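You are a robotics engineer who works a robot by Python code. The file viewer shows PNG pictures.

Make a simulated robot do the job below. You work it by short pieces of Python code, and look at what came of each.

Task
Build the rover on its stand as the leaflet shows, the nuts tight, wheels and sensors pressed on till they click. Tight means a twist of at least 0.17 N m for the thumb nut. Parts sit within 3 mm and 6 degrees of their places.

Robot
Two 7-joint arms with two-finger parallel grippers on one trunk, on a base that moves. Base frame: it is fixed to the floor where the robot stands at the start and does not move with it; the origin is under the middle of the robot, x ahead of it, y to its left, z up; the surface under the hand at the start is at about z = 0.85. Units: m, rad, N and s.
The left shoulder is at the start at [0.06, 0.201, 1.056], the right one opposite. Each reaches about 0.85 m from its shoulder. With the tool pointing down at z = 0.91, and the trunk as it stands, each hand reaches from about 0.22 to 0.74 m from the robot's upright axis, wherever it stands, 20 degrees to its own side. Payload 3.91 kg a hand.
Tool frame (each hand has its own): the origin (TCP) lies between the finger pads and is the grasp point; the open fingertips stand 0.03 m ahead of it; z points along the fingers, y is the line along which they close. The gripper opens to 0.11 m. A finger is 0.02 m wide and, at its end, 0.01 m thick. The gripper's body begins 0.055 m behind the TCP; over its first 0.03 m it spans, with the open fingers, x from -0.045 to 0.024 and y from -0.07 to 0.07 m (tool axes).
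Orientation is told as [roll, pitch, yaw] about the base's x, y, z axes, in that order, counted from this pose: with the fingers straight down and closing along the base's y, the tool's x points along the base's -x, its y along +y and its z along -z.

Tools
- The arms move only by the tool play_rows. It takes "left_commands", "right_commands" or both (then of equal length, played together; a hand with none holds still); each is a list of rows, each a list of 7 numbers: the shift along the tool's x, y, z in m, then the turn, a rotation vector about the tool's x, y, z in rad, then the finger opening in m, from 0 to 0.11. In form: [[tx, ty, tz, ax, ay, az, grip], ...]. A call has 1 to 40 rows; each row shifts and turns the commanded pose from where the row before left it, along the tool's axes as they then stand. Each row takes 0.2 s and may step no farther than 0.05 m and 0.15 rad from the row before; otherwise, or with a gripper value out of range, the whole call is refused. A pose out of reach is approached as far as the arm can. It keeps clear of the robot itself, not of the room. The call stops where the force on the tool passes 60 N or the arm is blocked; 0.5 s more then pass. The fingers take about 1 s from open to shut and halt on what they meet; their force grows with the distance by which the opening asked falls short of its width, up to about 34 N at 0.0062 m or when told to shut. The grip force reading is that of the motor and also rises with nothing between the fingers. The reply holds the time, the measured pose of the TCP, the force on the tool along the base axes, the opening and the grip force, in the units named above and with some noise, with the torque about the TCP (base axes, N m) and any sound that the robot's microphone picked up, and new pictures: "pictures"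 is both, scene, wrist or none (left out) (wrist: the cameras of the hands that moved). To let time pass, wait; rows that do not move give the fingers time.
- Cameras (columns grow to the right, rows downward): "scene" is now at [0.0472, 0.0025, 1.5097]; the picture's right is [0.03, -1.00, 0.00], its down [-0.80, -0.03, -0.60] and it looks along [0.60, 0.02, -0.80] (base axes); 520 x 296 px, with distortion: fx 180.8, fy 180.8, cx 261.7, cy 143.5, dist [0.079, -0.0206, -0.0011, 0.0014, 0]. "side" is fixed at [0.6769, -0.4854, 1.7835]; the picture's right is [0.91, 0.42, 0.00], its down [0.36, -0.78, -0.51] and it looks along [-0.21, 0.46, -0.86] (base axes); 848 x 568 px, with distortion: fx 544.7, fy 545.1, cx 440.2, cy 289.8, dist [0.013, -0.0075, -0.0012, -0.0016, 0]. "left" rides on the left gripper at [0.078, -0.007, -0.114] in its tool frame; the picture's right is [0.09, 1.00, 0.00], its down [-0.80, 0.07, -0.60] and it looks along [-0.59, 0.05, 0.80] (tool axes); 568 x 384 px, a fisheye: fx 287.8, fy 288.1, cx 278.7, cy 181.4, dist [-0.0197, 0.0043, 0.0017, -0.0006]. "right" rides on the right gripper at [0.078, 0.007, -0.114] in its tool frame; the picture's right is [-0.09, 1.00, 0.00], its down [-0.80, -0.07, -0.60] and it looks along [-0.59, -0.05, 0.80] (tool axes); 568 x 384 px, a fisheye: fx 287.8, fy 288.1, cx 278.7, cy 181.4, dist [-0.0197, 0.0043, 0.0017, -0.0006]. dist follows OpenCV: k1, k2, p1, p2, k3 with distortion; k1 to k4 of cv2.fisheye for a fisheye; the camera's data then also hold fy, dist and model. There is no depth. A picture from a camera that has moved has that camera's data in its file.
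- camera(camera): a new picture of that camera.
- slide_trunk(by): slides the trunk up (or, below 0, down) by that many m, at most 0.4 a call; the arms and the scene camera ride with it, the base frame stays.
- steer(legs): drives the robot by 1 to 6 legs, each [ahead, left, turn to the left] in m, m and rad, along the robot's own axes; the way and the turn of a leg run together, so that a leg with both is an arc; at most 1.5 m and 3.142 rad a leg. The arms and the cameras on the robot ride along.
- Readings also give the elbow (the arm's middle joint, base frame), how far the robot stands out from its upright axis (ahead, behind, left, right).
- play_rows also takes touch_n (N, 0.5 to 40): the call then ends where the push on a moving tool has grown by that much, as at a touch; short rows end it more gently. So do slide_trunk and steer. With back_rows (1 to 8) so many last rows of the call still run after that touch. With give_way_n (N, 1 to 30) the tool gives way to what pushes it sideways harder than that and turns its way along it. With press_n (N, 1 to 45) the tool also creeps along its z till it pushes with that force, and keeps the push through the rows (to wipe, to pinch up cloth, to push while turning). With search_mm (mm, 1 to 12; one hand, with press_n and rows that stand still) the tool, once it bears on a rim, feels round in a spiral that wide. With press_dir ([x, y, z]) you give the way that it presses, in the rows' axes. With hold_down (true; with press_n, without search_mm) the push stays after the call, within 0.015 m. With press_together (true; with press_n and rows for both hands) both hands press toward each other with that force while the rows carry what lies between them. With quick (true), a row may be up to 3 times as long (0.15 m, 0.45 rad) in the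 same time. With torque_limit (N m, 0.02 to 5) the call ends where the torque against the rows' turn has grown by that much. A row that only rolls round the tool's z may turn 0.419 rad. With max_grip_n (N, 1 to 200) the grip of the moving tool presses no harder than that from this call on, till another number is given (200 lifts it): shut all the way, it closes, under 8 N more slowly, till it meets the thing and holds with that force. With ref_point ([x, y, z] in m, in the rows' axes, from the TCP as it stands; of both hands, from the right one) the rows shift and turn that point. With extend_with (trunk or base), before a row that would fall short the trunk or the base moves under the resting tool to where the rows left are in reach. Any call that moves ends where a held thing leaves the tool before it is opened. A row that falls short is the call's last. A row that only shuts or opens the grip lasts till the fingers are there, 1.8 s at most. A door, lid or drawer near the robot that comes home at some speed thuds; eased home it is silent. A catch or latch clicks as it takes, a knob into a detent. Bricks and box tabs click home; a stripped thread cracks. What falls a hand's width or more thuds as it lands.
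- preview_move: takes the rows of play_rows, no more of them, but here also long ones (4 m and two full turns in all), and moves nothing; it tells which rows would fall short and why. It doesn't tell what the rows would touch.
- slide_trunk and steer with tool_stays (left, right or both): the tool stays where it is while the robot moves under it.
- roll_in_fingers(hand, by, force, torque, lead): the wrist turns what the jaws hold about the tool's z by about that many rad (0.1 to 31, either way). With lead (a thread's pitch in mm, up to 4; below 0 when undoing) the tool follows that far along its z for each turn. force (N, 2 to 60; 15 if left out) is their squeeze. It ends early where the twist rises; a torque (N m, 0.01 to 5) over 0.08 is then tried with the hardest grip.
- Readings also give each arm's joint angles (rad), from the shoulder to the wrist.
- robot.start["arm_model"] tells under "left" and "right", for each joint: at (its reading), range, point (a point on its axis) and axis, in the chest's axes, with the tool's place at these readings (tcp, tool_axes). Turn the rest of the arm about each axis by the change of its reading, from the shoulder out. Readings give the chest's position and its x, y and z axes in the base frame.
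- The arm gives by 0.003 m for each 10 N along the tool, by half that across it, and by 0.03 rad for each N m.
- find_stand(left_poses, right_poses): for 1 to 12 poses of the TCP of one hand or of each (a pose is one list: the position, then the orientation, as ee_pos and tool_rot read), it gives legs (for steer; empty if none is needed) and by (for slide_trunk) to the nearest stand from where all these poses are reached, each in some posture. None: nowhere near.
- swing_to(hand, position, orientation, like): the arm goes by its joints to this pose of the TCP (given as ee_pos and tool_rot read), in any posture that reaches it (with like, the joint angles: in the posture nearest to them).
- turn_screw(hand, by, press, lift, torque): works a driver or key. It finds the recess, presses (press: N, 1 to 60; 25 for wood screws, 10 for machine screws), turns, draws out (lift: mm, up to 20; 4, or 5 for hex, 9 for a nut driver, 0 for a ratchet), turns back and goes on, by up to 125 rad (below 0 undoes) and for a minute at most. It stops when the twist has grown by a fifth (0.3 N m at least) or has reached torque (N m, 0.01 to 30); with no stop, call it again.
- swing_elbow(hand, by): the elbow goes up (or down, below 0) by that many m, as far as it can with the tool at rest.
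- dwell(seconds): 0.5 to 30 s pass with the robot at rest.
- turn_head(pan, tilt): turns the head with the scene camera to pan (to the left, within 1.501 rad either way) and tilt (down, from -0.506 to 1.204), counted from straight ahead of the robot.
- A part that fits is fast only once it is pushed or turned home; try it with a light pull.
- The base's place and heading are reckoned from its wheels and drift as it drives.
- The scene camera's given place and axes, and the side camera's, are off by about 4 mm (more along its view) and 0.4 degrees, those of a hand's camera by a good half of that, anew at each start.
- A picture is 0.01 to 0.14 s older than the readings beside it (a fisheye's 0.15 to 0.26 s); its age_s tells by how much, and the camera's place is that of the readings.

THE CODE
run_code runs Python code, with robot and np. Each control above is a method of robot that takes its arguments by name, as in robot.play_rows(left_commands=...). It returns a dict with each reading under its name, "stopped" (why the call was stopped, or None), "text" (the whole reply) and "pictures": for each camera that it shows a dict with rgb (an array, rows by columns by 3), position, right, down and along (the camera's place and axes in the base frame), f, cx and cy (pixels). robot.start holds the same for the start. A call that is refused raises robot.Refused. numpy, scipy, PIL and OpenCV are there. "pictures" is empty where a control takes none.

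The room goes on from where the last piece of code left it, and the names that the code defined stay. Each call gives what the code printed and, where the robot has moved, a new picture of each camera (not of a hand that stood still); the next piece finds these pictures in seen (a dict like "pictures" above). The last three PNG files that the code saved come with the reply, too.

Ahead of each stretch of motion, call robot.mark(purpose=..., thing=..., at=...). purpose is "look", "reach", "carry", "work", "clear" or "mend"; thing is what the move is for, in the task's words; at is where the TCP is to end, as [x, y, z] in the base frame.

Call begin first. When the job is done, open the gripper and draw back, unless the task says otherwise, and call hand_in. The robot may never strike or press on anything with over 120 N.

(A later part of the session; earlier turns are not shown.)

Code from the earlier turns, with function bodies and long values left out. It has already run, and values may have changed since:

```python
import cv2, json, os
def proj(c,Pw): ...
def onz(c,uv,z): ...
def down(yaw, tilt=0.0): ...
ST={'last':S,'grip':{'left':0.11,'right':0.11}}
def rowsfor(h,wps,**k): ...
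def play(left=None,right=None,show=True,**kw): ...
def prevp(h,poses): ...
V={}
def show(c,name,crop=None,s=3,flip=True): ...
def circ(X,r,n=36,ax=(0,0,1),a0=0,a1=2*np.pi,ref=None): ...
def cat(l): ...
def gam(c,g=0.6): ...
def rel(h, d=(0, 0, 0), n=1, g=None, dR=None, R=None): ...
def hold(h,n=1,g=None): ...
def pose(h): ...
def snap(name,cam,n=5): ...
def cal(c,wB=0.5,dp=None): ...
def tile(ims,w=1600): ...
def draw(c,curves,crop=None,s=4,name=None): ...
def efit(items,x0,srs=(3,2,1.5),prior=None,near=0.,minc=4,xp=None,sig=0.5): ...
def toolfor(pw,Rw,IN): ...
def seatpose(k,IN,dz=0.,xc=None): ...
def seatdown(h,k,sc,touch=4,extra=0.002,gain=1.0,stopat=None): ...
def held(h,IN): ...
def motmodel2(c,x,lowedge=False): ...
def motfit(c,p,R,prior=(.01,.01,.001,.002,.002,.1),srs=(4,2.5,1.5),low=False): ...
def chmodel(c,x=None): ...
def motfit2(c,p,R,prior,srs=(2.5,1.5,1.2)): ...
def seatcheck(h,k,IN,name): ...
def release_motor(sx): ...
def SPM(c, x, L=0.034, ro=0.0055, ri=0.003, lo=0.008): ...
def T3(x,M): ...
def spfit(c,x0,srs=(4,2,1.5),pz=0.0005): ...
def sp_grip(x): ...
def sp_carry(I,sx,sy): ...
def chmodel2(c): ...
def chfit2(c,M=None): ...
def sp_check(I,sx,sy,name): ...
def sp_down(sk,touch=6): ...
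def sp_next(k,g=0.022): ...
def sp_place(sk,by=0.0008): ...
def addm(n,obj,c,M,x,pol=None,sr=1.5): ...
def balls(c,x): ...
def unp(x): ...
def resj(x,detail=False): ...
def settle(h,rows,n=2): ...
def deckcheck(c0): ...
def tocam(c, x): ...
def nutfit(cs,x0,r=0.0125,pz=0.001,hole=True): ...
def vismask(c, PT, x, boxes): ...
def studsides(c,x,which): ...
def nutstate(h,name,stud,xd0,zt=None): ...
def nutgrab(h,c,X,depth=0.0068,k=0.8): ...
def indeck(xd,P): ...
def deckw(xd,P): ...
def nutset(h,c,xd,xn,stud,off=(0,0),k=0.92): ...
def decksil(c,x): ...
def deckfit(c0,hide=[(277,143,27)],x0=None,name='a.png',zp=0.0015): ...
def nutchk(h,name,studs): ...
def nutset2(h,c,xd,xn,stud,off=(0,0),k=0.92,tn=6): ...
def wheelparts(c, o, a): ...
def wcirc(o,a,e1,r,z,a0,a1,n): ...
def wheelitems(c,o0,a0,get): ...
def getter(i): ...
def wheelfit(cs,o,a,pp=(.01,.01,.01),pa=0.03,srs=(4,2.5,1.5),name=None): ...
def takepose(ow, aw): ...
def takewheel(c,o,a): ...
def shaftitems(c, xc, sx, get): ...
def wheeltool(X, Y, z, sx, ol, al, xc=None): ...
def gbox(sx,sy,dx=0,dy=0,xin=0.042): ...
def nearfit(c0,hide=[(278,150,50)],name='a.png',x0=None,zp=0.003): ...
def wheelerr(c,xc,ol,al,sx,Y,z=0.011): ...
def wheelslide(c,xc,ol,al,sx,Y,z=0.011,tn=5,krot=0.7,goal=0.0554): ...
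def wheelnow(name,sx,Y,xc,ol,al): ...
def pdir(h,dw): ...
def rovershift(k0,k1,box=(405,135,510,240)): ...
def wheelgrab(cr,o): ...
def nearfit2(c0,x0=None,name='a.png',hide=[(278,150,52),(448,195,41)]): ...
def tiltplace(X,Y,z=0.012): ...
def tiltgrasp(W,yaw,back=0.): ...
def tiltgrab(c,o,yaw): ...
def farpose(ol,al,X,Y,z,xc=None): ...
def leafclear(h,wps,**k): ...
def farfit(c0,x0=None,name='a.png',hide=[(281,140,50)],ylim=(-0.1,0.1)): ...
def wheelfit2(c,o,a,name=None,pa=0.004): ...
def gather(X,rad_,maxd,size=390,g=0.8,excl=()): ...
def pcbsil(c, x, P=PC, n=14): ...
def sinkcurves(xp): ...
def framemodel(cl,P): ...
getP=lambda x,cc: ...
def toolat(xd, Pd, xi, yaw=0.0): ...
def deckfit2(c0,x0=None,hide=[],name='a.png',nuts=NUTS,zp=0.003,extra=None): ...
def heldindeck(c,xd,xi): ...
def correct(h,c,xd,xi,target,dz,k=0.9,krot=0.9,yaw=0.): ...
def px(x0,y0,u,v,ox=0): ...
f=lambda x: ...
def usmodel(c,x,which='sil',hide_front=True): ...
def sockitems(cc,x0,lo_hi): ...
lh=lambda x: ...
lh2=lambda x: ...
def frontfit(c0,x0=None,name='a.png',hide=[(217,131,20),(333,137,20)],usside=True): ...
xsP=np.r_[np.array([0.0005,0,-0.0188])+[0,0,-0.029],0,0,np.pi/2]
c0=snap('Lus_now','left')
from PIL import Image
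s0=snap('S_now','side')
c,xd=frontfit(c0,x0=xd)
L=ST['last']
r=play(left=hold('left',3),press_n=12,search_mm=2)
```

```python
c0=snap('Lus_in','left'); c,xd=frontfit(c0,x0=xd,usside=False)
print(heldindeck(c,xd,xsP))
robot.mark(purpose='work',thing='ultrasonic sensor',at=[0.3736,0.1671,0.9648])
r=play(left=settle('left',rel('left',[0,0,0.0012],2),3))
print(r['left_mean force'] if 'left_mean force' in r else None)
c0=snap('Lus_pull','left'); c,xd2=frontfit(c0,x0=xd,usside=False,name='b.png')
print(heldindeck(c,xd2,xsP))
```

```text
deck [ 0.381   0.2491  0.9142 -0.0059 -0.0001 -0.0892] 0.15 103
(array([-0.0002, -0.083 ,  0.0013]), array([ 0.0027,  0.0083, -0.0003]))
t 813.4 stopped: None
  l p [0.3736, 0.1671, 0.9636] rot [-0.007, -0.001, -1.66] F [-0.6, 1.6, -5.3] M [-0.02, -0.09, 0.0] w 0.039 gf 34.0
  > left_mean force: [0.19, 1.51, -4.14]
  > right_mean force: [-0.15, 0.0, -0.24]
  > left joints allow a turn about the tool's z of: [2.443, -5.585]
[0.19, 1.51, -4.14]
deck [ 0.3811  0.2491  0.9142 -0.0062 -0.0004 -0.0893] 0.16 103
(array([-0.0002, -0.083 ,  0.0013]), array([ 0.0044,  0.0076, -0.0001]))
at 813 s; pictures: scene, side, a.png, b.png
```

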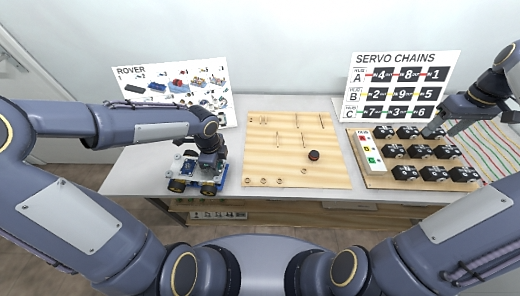

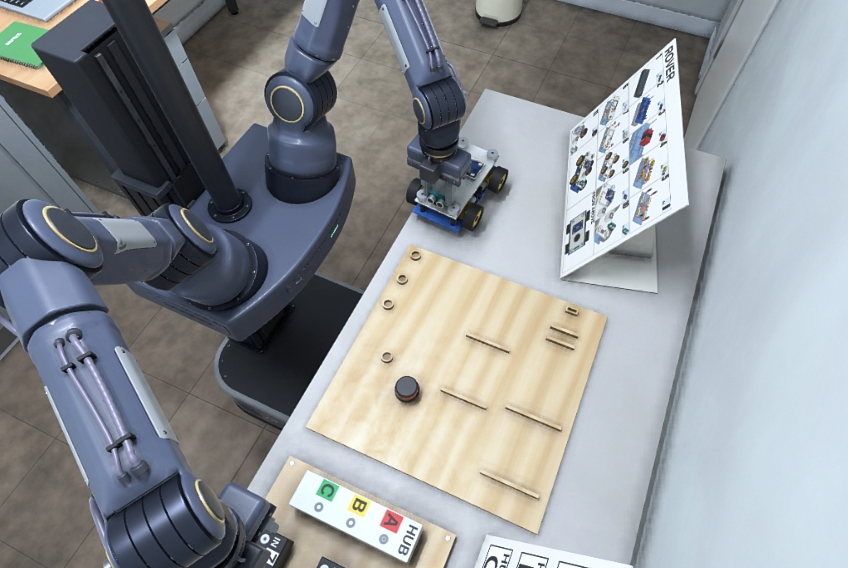

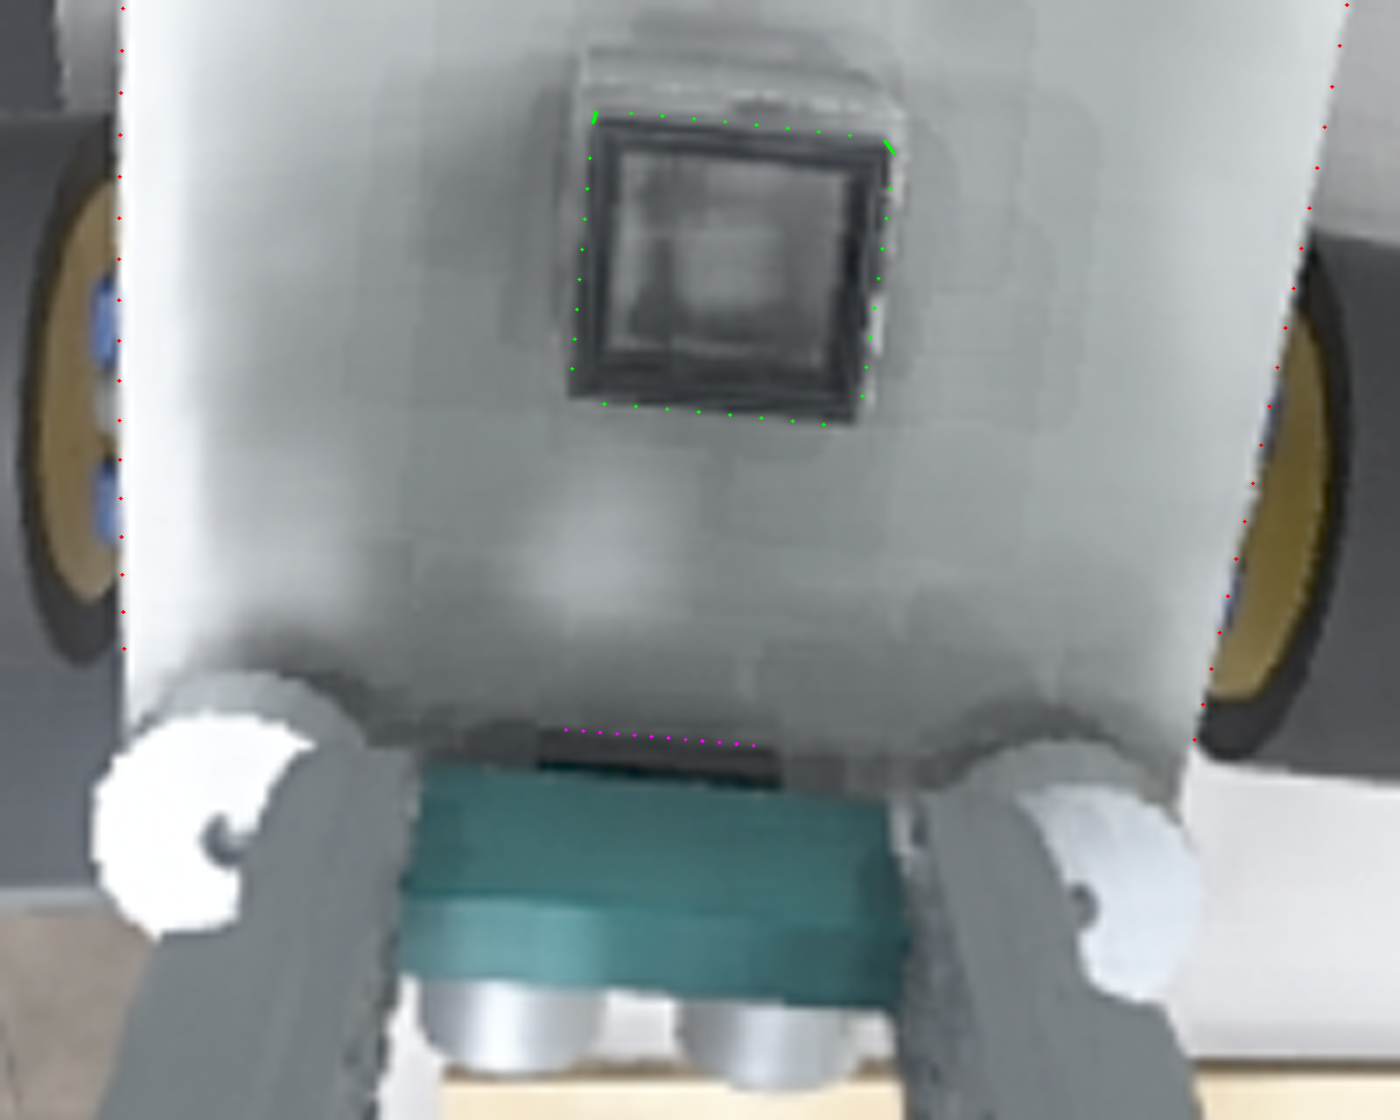

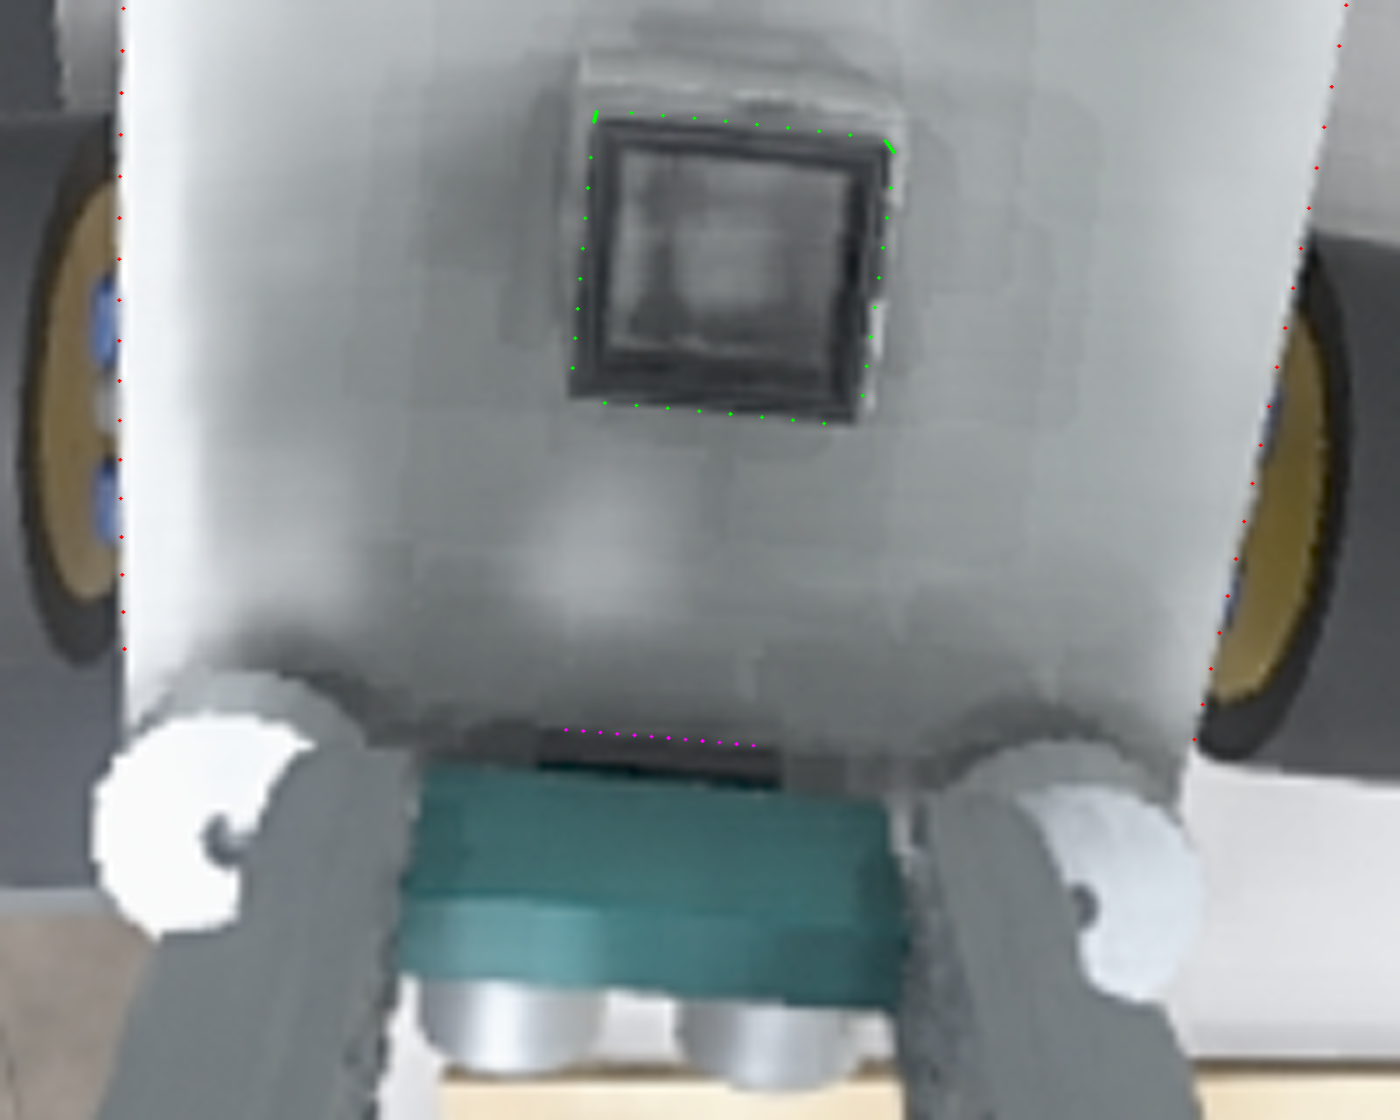

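```python
print(list(V.keys())[-60:])
X=np.array([0.483,-0.202,0.875])
res=[]
for k,c in V.items():
    try:
        cc=cal(c); d=X-np.array(cc['position']); dist=np.linalg.norm(d)
        if d@np.array(cc['along'])/dist<0.4: continue
        u=proj(cc,X[None])[0]; H,W=cc['rgb'].shape[:2]
        if 20<u[0]<W-20 and 15<u[1]<H-15: res.append((dist/cc['f'],k,np.degrees(np.arcsin(-d[2]/dist)),np.degrees(np.arctan2(d[1],d[0])),u))
    except Exception as e: pass
res.sort(key=lambda a:a[0])
for a in res[:30]: print(round(a[0]*1000,2),a[1],round(a[2]),round(a[3]),a[4].round())
```

```text
['R20', 'R21', 'R22', 'R23', 'R24', 'R25', 'R26', 'L54', 'R27', 'L55', 'L56', 'L57', 'S10', 'R28', 'L58', 'L59', 'S11', 'L60', 'L61', 'L62', 'L63', 'R29', 'R30', 'L64', 'L65', 'L66', 'L67', 'L68', 'S12', 'H12', 'L69', 'L70', 'L71', 'L72', 'L73', 'L74', 'L75', 'R31', 'L76', 'L77', 'L78', 'L79', 'L80', 'L81', 'L82', 'L83', 'L84', 'L85', 'L86', 'S13', 'L87', 'L88', 'L89', 'L90', 'L91', 'L92', 'Lus_now', 'S_now', 'Lus_in', 'Lus_pull']
0.25 tmp 25 36 [508.  75.]
0.25 L76 25 36 [508.  75.]
0.31 L75 31 28 [466.  50.]
0.57 R16 53 48 [422. 129.]
0.66 R15 58 48 [404. 110.]
0.72 L23 40 -87 [278. 249.]
0.74 R8 41 -3 [290. 245.]
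0.75 R21 45 27 [329. 217.]
0.77 Lsp_sp4 50 -62 [364. 181.]
0.78 L22 45 -87 [274. 226.]
0.8 R12 35 68 [161. 255.]
0.81 R7 47 -3 [288. 216.]
0.87 R11 40 67 [169. 230.]
0.93 R29 36 -49 [108. 217.]
0.95 L8 29 -89 [257. 305.]
0.98 L42 34 -69 [ 22. 147.]
1.0 L7 34 -89 [257. 276.]
1.06 Lsp_sp3 34 -63 [387. 260.]
1.14 R26 24 -64 [112. 291.]
1.18 R25 28 -64 [119. 274.]
1.22 Lsp_sp2 28 -68 [373. 294.]
1.41 L26 24 -72 [360. 318.]
1.41 L19 38 -82 [226. 186.]
1.44 L13 39 -81 [229. 193.]
1.49 R0 69 -16 [258. 100.]
1.52 L88 19 -119 [104. 314.]
1.52 L18 35 -83 [233. 168.]
1.53 L87 19 -119 [105. 314.]
1.54 L86 21 -120 [107. 303.]
1.55 L12 36 -82 [229. 177.]
at 813 s; pictures: none, as the robot has not moved
```

```python
ims=[]
for k in ['L76','L75','R16','R15','L23','R8','R21','Lsp_sp4','R12','R29','L8','R26']:
    cc=cal(V[k]); d=X-np.array(cc['position']); D=np.linalg.norm(d); u,w=proj(cc,X[None])[0]; rp=int(0.034/D*288*1.15)
    im=draw(gam(cc,0.6),[],(int(u)-rp,int(w)-rp,int(u)+rp,int(w)+rp),6); im=cv2.resize(im,(390,390*im.shape[0]//im.shape[1]),interpolation=cv2.INTER_AREA if im.shape[1]>390 else cv2.INTER_CUBIC); cv2.putText(im,k,(3,14),0,0.5,(255,0,0),1); ims.append(im)
Image.fromarray(tile(ims)).save('t.png')
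```

```text
at 813 s; pictures: t.png
```

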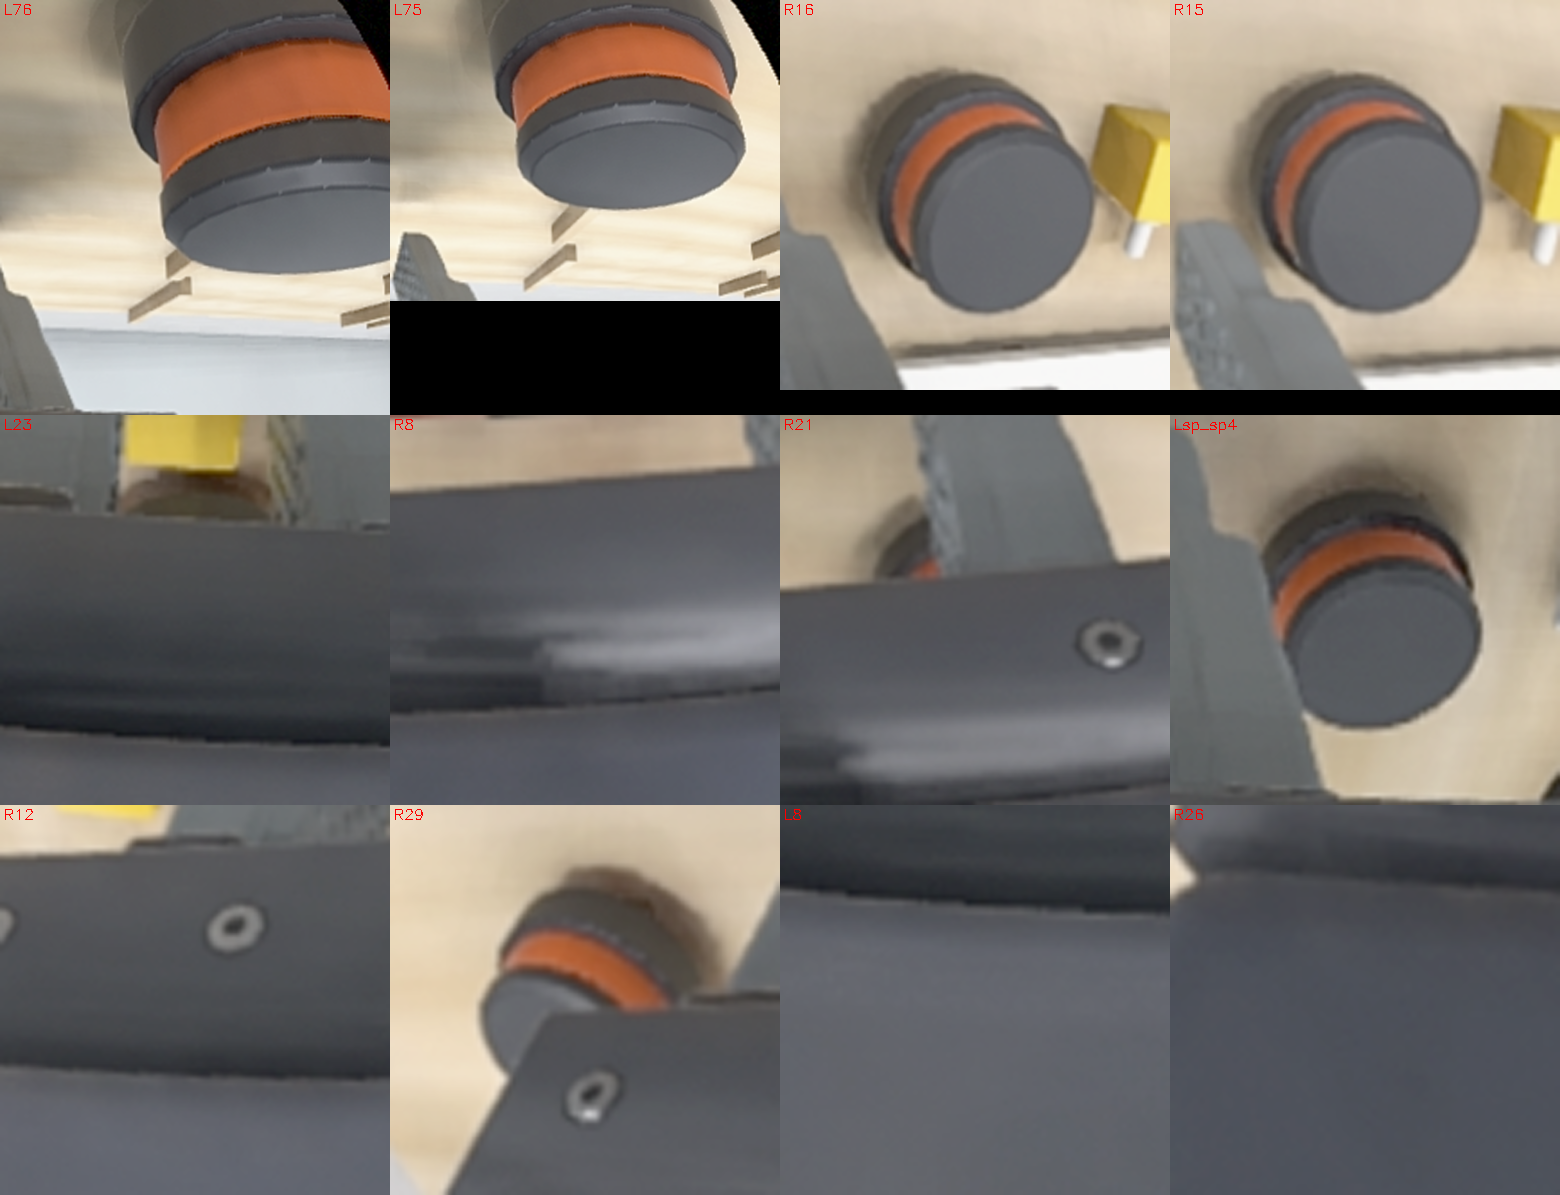

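```python
def ring(c,x,r,z,near,n=20,span=1.25):
    d=c['position'][:2]-x[:2]; a=np.arctan2(d[1],d[0])
    return lambda x_: None
def lidm(c,x0):
    d=c['position'][:2]-x0[:2]; a=np.arctan2(d[1],d[0])
    # x: cx,cy, ztop, rtop, rcap, zc1, zc0, ro, zo0, rb, zb1, zb0
    def f(x):
        cx,cy,zt,rt,rc,zc1,zc0,ro,zo0,rb,zb1,zb0=x
        return cat([circ([cx,cy,zt],rt,20,a0=a+2.2,a1=a+4.08),circ([cx,cy,zt],rt,10,a0=a-1.2,a1=a+1.2),circ([cx,cy,zc1],rc,14,a0=a-1.8,a1=a+1.8),circ([cx,cy,zc0],rc,14,a0=a-1.1,a1=a+1.1),
                    circ([cx,cy,zo0],ro,14,a0=a-1.1,a1=a+1.1),circ([cx,cy,zb1],rb,14,a0=a-1.5,a1=a+1.5),circ([cx,cy,zb0],rb,14,a0=a-1.1,a1=a+1.1)])
    return f
xl=np.array([0.483,-0.202,0.8875,0.0185,0.0205,0.8855,0.881,0.0195,0.872,0.022,0.871,0.858])
ks=['L76','L75','R16','R15','Lsp_sp4','R29']
def showlid(xl,ks,off=None):
    ims=[]
    for k in ks:
        cc=cal(V[k]); X=np.array([xl[0],xl[1],0.872]); d=X-np.array(cc['position']); D=np.linalg.norm(d); u,w=proj(cc,X[None])[0]; rp=int(0.034/D*288*1.2)
        im=draw(gam(cc,0.6),[lidm(cc,xl)(xl)],(int(u)-rp,int(w)-rp,int(u)+rp,int(w)+rp),max(2,int(round(260/rp)))); im=cv2.resize(im,(520,520*im.shape[0]//im.shape[1])); cv2.putText(im,k,(3,14),0,0.5,(255,0,0),1); ims.append(im)
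    Image.fromarray(tile(ims)).save('t.png')
showlid(xl,ks)
```

```text
at 813 s; pictures: t.png
```

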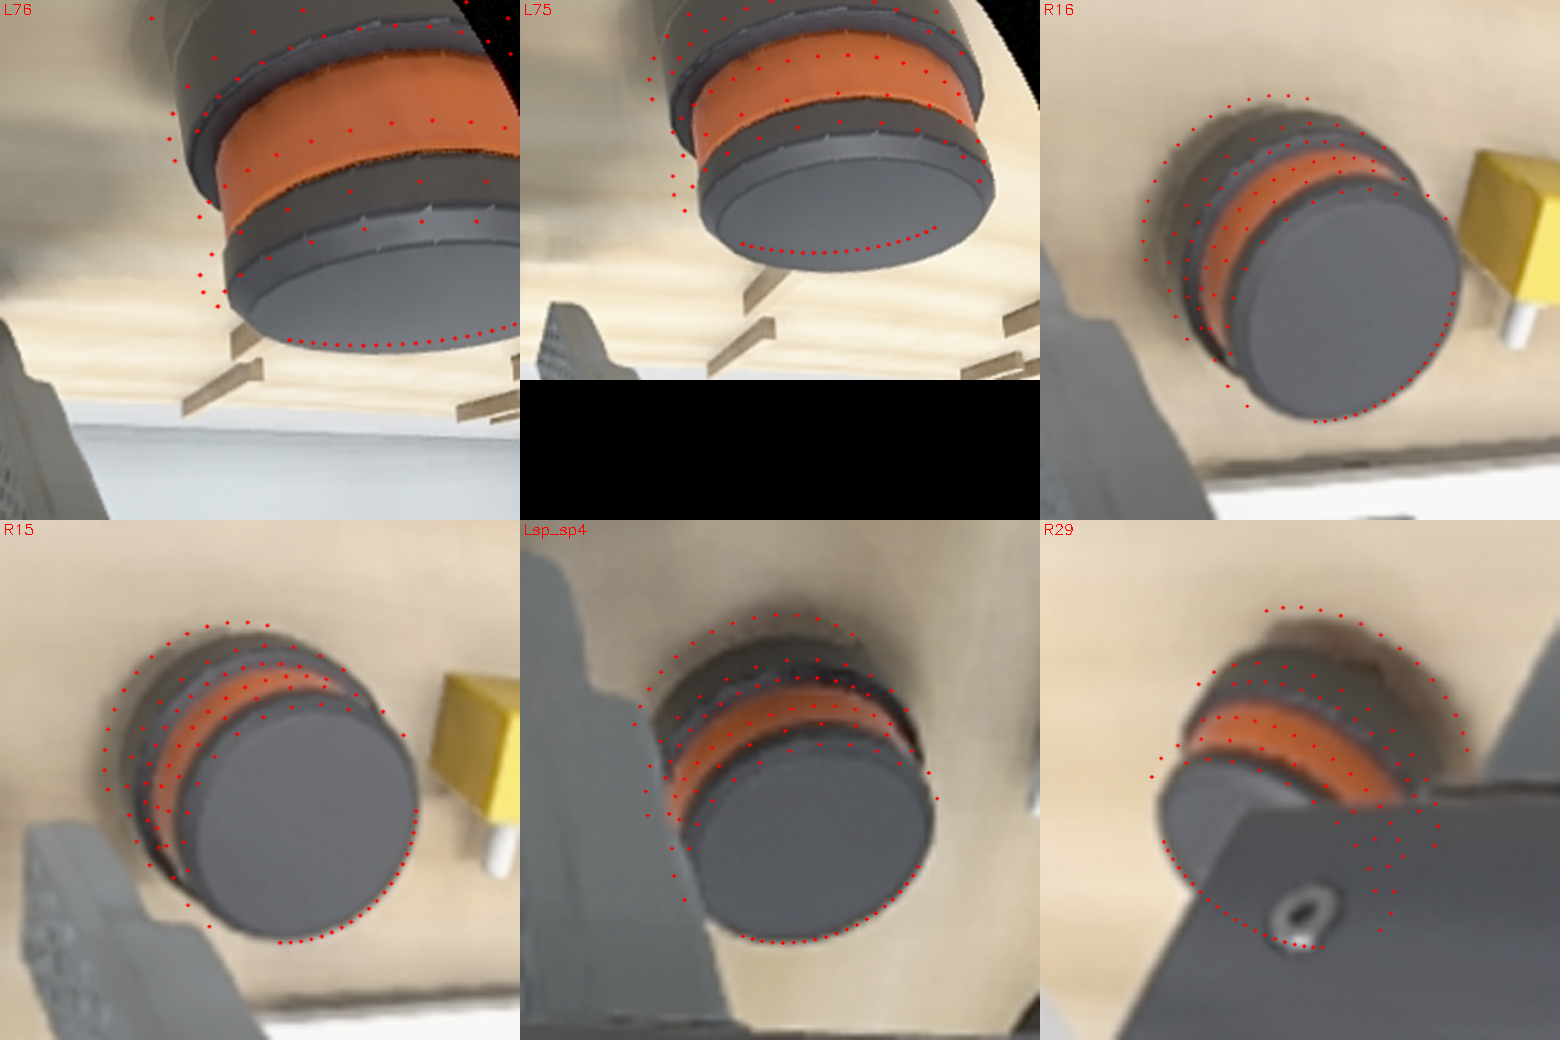

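```python
xl=np.array([0.4838,-0.2022,0.8895,0.0168,0.0185,0.888,0.884,0.0178,0.8755,0.020,0.8745,0.863])
ks4=['L75','R16','R15','Lsp_sp4']
cs=[cal(V[k]) for k in ks4]
def mkf(i,c):
    f=lidm(c,xl)
    return lambda x:(lambda PT:(PT[0]+x[12+3*i:15+3*i],PT[1]))(f(x[:12]))
x,e,n=efit([(c,mkf(i,c)) for i,c in enumerate(cs)],np.r_[xl,np.zeros(12)],srs=(4,3,2,1.5),prior=[.003,.003,.003]+[.002]*9+[.0008]*12)
print(x[:12].round(4),x[12:].round(4),e,n); xl=x[:12].copy()
showlid(xl,ks)
```

```text
[ 0.4821 -0.2015  0.8903  0.0173  0.0193  0.8889  0.8849  0.0146  0.8742  0.0193  0.8762  0.861 ] [-0.0012 -0.0007  0.0014  0.0008  0.0007 -0.0012  0.0001 -0.0007 -0.0002  0.0003  0.0007  0.0001] 0.23 287
at 813 s; pictures: t.png
```

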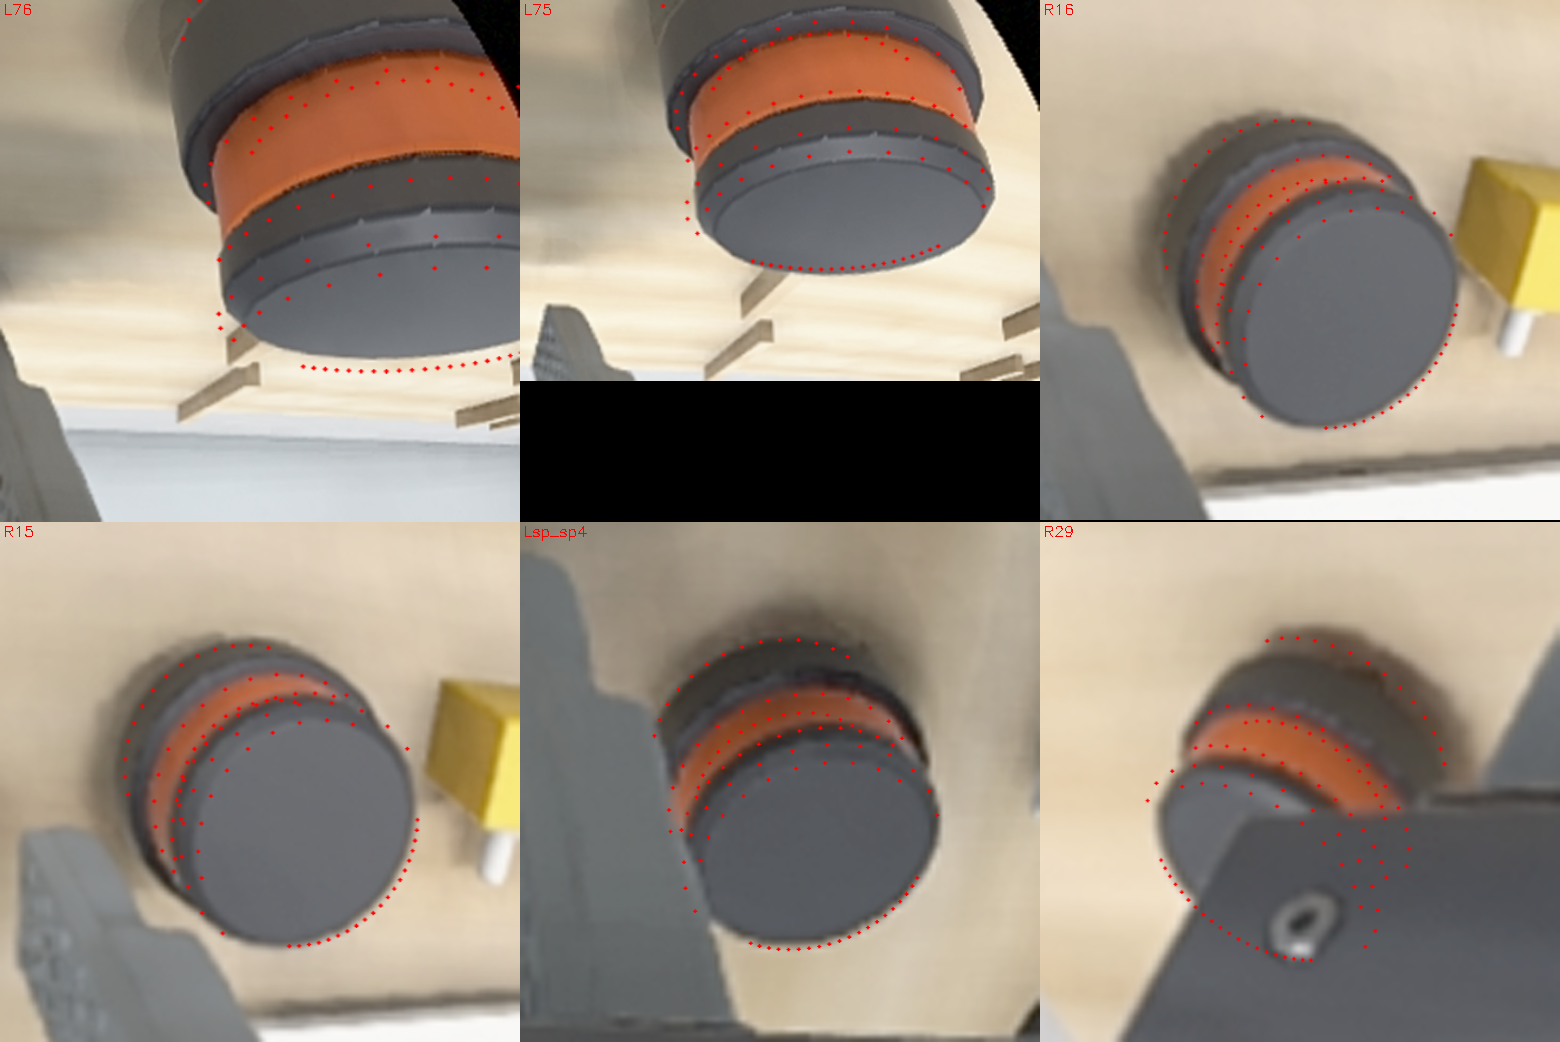

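```python
cs_=cal(V['S_now'])
for z in (0.855,):
    B_=np.array([onz(cs_,np.array(u,float),z) for u in [(413,245),(607,316),(538,533),(307,427)]]).reshape(4,-1); print(B_)
    for i in range(4):
        d=B_[(i+1)%4]-B_[i]; print(np.arctan2(d[1],d[0])%(np.pi/2),np.linalg.norm(d))
p,R=pose('left'); print(p)
prevp('left',[((0.3736,0.1671,1.0),R),((0.483,-0.202,0.94),down(-1.60)),((0.483,-0.202,0.893),down(-1.60))])
```

```text
[[ 0.351   0.0894  0.855 ]
 [ 0.7633  0.0954  0.855 ]
 [ 0.7708 -0.3225  0.855 ]
 [ 0.3539 -0.3295  0.855 ]]
0.014455594543131164 0.41235976213191716
0.017925544537618965 0.41794452774145124
0.016649341162376707 0.4169923991209991
0.006860328521437475 0.41886886834382486
[0.3739 0.167  0.9638]
left every row is in reach
at 813 s; pictures: scene, side
```

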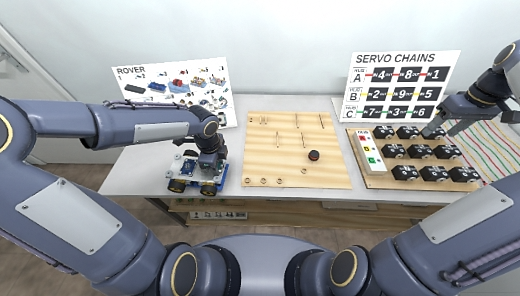

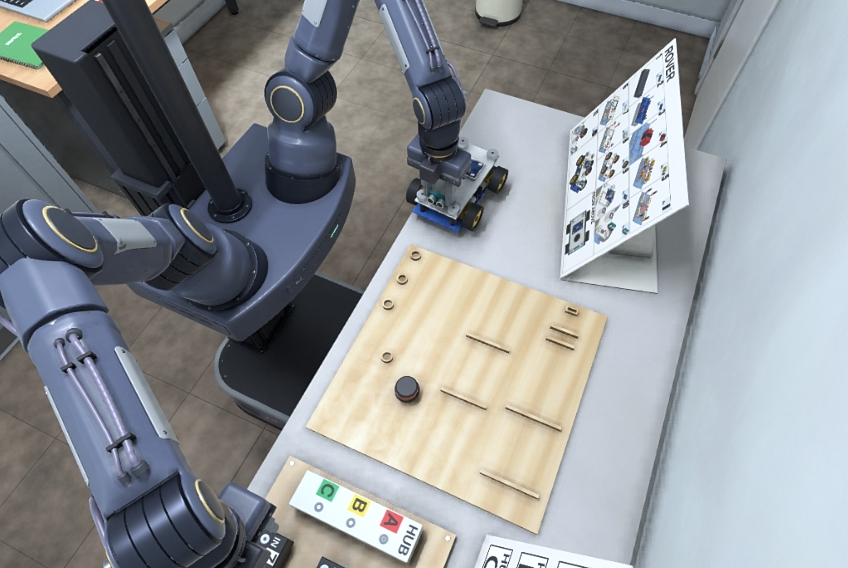

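```python
robot.mark(purpose='clear',thing='ultrasonic sensor',at=[0.3736,0.1671,0.995])
r=play(left=rel('left',[0,0,-0.0006],1)+hold('left',1)+hold('left',3,g=0.050))
p,R=pose('left')
robot.mark(purpose='reach',thing='lidar',at=[0.483,-0.202,0.935])
wps=[dict(p=p+[0,0,0.032],g=0.050,v=0.1),dict(p=[0.40,0.08,1.0],g=0.06),dict(p=[0.483,-0.202,0.96],R=down(-1.557),g=0.06),dict(p=[0.483,-0.202,0.935],v=0.1)]
r=play(left=settle('left',rowsfor('left',wps)))
c0=snap('Llid_h','left'); show(c0,'z.png',(200,60,360,200),7)
```

```text
t 814.9 stopped: None
  l p [0.3734, 0.1671, 0.9645] rot [-0.009, -0.001, -1.66] F [-0.2, -0.1, -0.2] M [-0.01, -0.02, 0.0] w 0.0499 gf 0.0
  > left_mean force: [-0.27, 0.8, -1.0]
  > right_mean force: [-0.01, -0.04, -0.14]
  > left joints allow a turn about the tool's z of: [2.443, -5.585]
t 818.6 stopped: None
  l p [0.4839, -0.2006, 0.9357] rot [-0.001, -0.002, -1.557] F [1.2, 0.1, 0.8] M [0.02, -0.02, -0.02] w 0.0597 gf 0.2
  > left_mean force: [0.2, 0.25, 0.0]
  > right_mean force: [-0.18, 0.14, 0.12]
  > left joints allow a turn about the tool's z of: [2.618, -3.84]
at 819 s; pictures: scene, left, side, z.png
```

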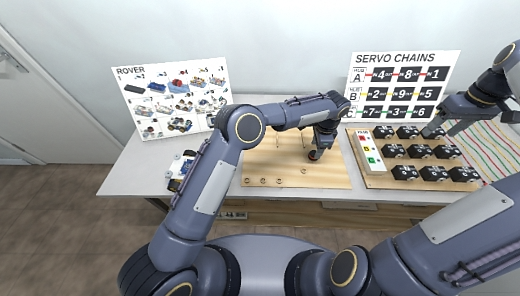

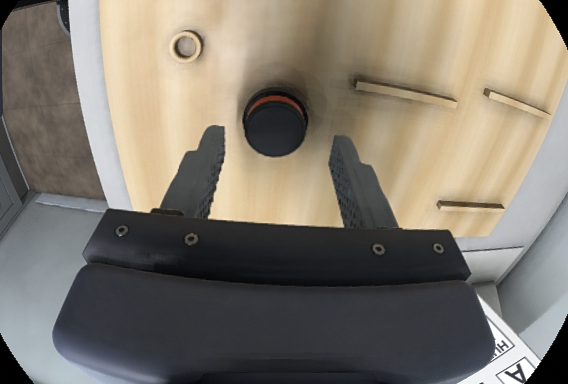

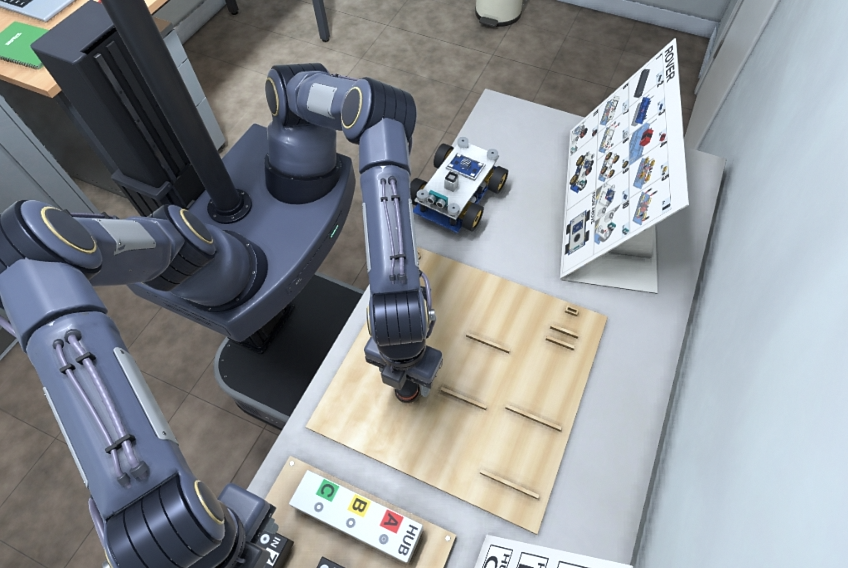

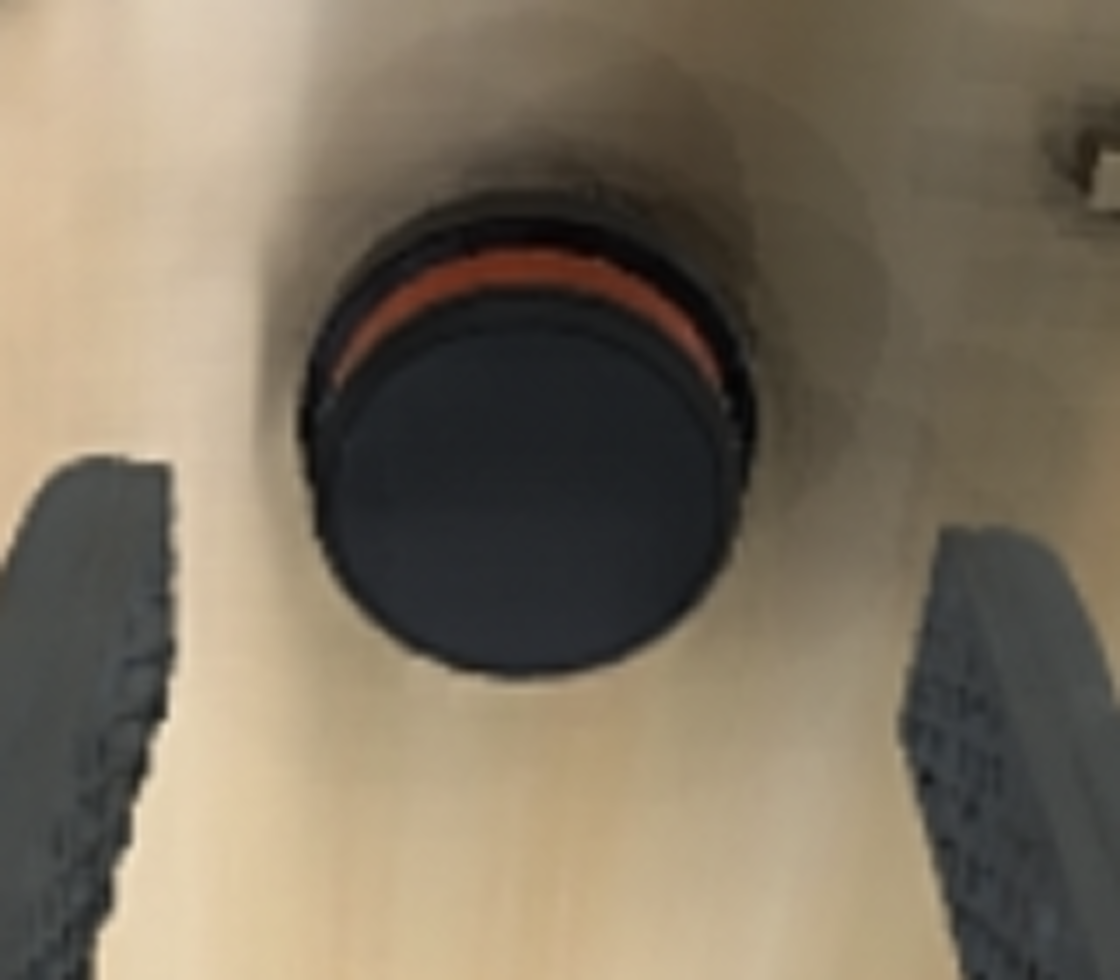

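```python
def lidm2(c,x0,body=True,inner=True):
    d=c['position'][:2]-x0[:2]; a=np.arctan2(d[1],d[0])
    el=np.arctan2(c['position'][2]-x0[2],np.linalg.norm(d))
    def f(x):
        cx,cy,zt,rt,rc,zc1,zc0,ro,zo0,rb,zb1,zb0=x
        l=[circ([cx,cy,zc0],rc,14,a0=a-1.0,a1=a+1.0),circ([cx,cy,zo0],ro,14,a0=a-1.0,a1=a+1.0),circ([cx,cy,zb1],rb,14,a0=a-1.6,a1=a+1.6)]
        l.append(circ([cx,cy,zc1],rc,24,a0=a+1.7,a1=a+4.58) if el>0.75 else circ([cx,cy,zt],rt,20,a0=a+2.2,a1=a+4.08))
        if inner: l+=[circ([cx,cy,zt],rt,10,a0=a-1.2,a1=a+1.2)]
        if el<0.6: l+=[circ([cx,cy,zc1],rc,14,a0=a-1.5,a1=a+1.5)]
        else: l+=[circ([cx,cy,zb0],rb,14,a0=a-1.1,a1=a+1.1)]
        return cat(l)
    return f
def showlid2(xl,ks,offs):
    ims=[]
    for k,o in zip(ks,offs):
        cc=cal(V[k]); X=np.array([xl[0],xl[1],0.874]); d=X-np.array(cc['position']); D=np.linalg.norm(d); u,w=proj(cc,X[None])[0]; rp=int(0.028/D*288*1.2)
        PT=lidm2(cc,xl)(xl)
        im=draw(gam(cc,0.6),[(PT[0]+o,PT[1])],(int(u)-rp,int(w)-rp,int(u)+rp,int(w)+rp),max(2,int(round(260/rp)))); im=cv2.resize(im,(520,520*im.shape[0]//im.shape[1])); cv2.putText(im,k,(3,14),0,0.5,(255,0,0),1); ims.append(im)
    Image.fromarray(tile(ims)).save('t.png')
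xl=np.array([0.4832,-0.2022,0.8892,0.0165,0.0182,0.8877,0.8838,0.018,0.8752,0.0207,0.8737,0.862])
ks=['Llid_h','L76','L75','R16','R15','Lsp_sp4']
showlid2(xl,ks,np.zeros((6,3)))
```

```text
at 819 s; pictures: t.png
```

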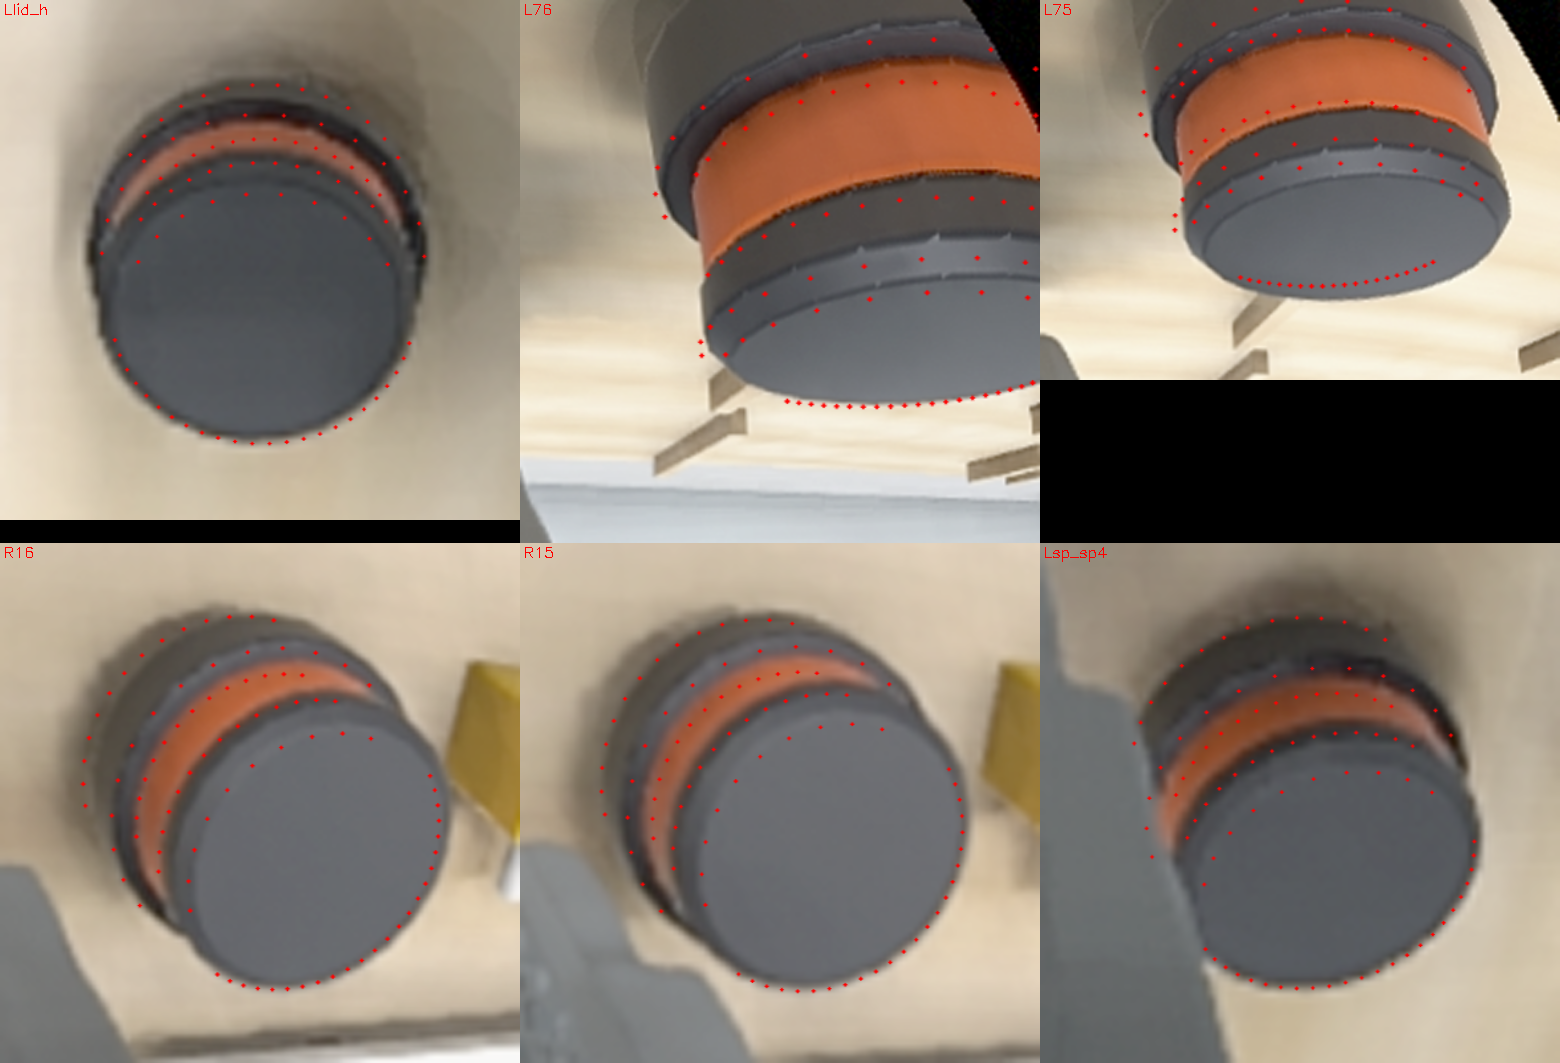

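```python
xl=np.array([0.4832,-0.2018,0.8880,0.0171,0.0187,0.8866,0.8828,0.0184,0.8735,0.0209,0.8724,0.8622])
ks=['Llid_h','L76','L75','R16','R15','Lsp_sp4']; cs=[cal(V[k]) for k in ks]
o0=np.zeros((6,3)); o0[2]=[0.001,0.001,0.002]
def mkf(i,c):
    f=lidm2(c,xl)
    return lambda x:(lambda PT:(PT[0]+x[12+3*i:15+3*i],PT[1]))(f(x[:12]))
its=[(c,mkf(i,c)) for i,c in enumerate(cs)]
x,e,n=efit(its,np.r_[xl,o0.ravel()],srs=(4,3,2),prior=[1e-5]*12+[.0015]*18); print(x[12:].round(4),e,n)
x,e,n=efit(its,x,srs=(2.5,2,1.5),prior=[.003,.003,.003]+[.002]*9+[.0008]*18,xp=np.r_[xl,np.zeros(18)])
print(x[:12].round(4),x[12:].round(4).reshape(-1,3),e,n); xl=x[:12].copy(); offl=x[12:].reshape(-1,3)
showlid2(xl,ks,offl); print(cs[0]['P'])
```

```text
[-0.001   0.002   0.004  -0.0019 -0.      0.0012 -0.0012  0.0011  0.0032 -0.0011  0.      0.0021 -0.0017 -0.0011  0.0027 -0.0008  0.002   0.0029] 0.24 416
[ 0.4826 -0.2009  0.8893  0.0172  0.019   0.8874  0.8831  0.0192  0.875   0.0218  0.874   0.8646] [[-0.0003 -0.0006  0.0001]
 [-0.0005  0.     -0.0004]
 [ 0.0003  0.001   0.0015]
 [ 0.0005  0.0004 -0.0007]
 [ 0.     -0.0008 -0.0005]
 [-0.0001  0.      0.0011]] 0.15 444
[ 0.4844 -0.2006  0.9358]
at 819 s; pictures: t.png
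```

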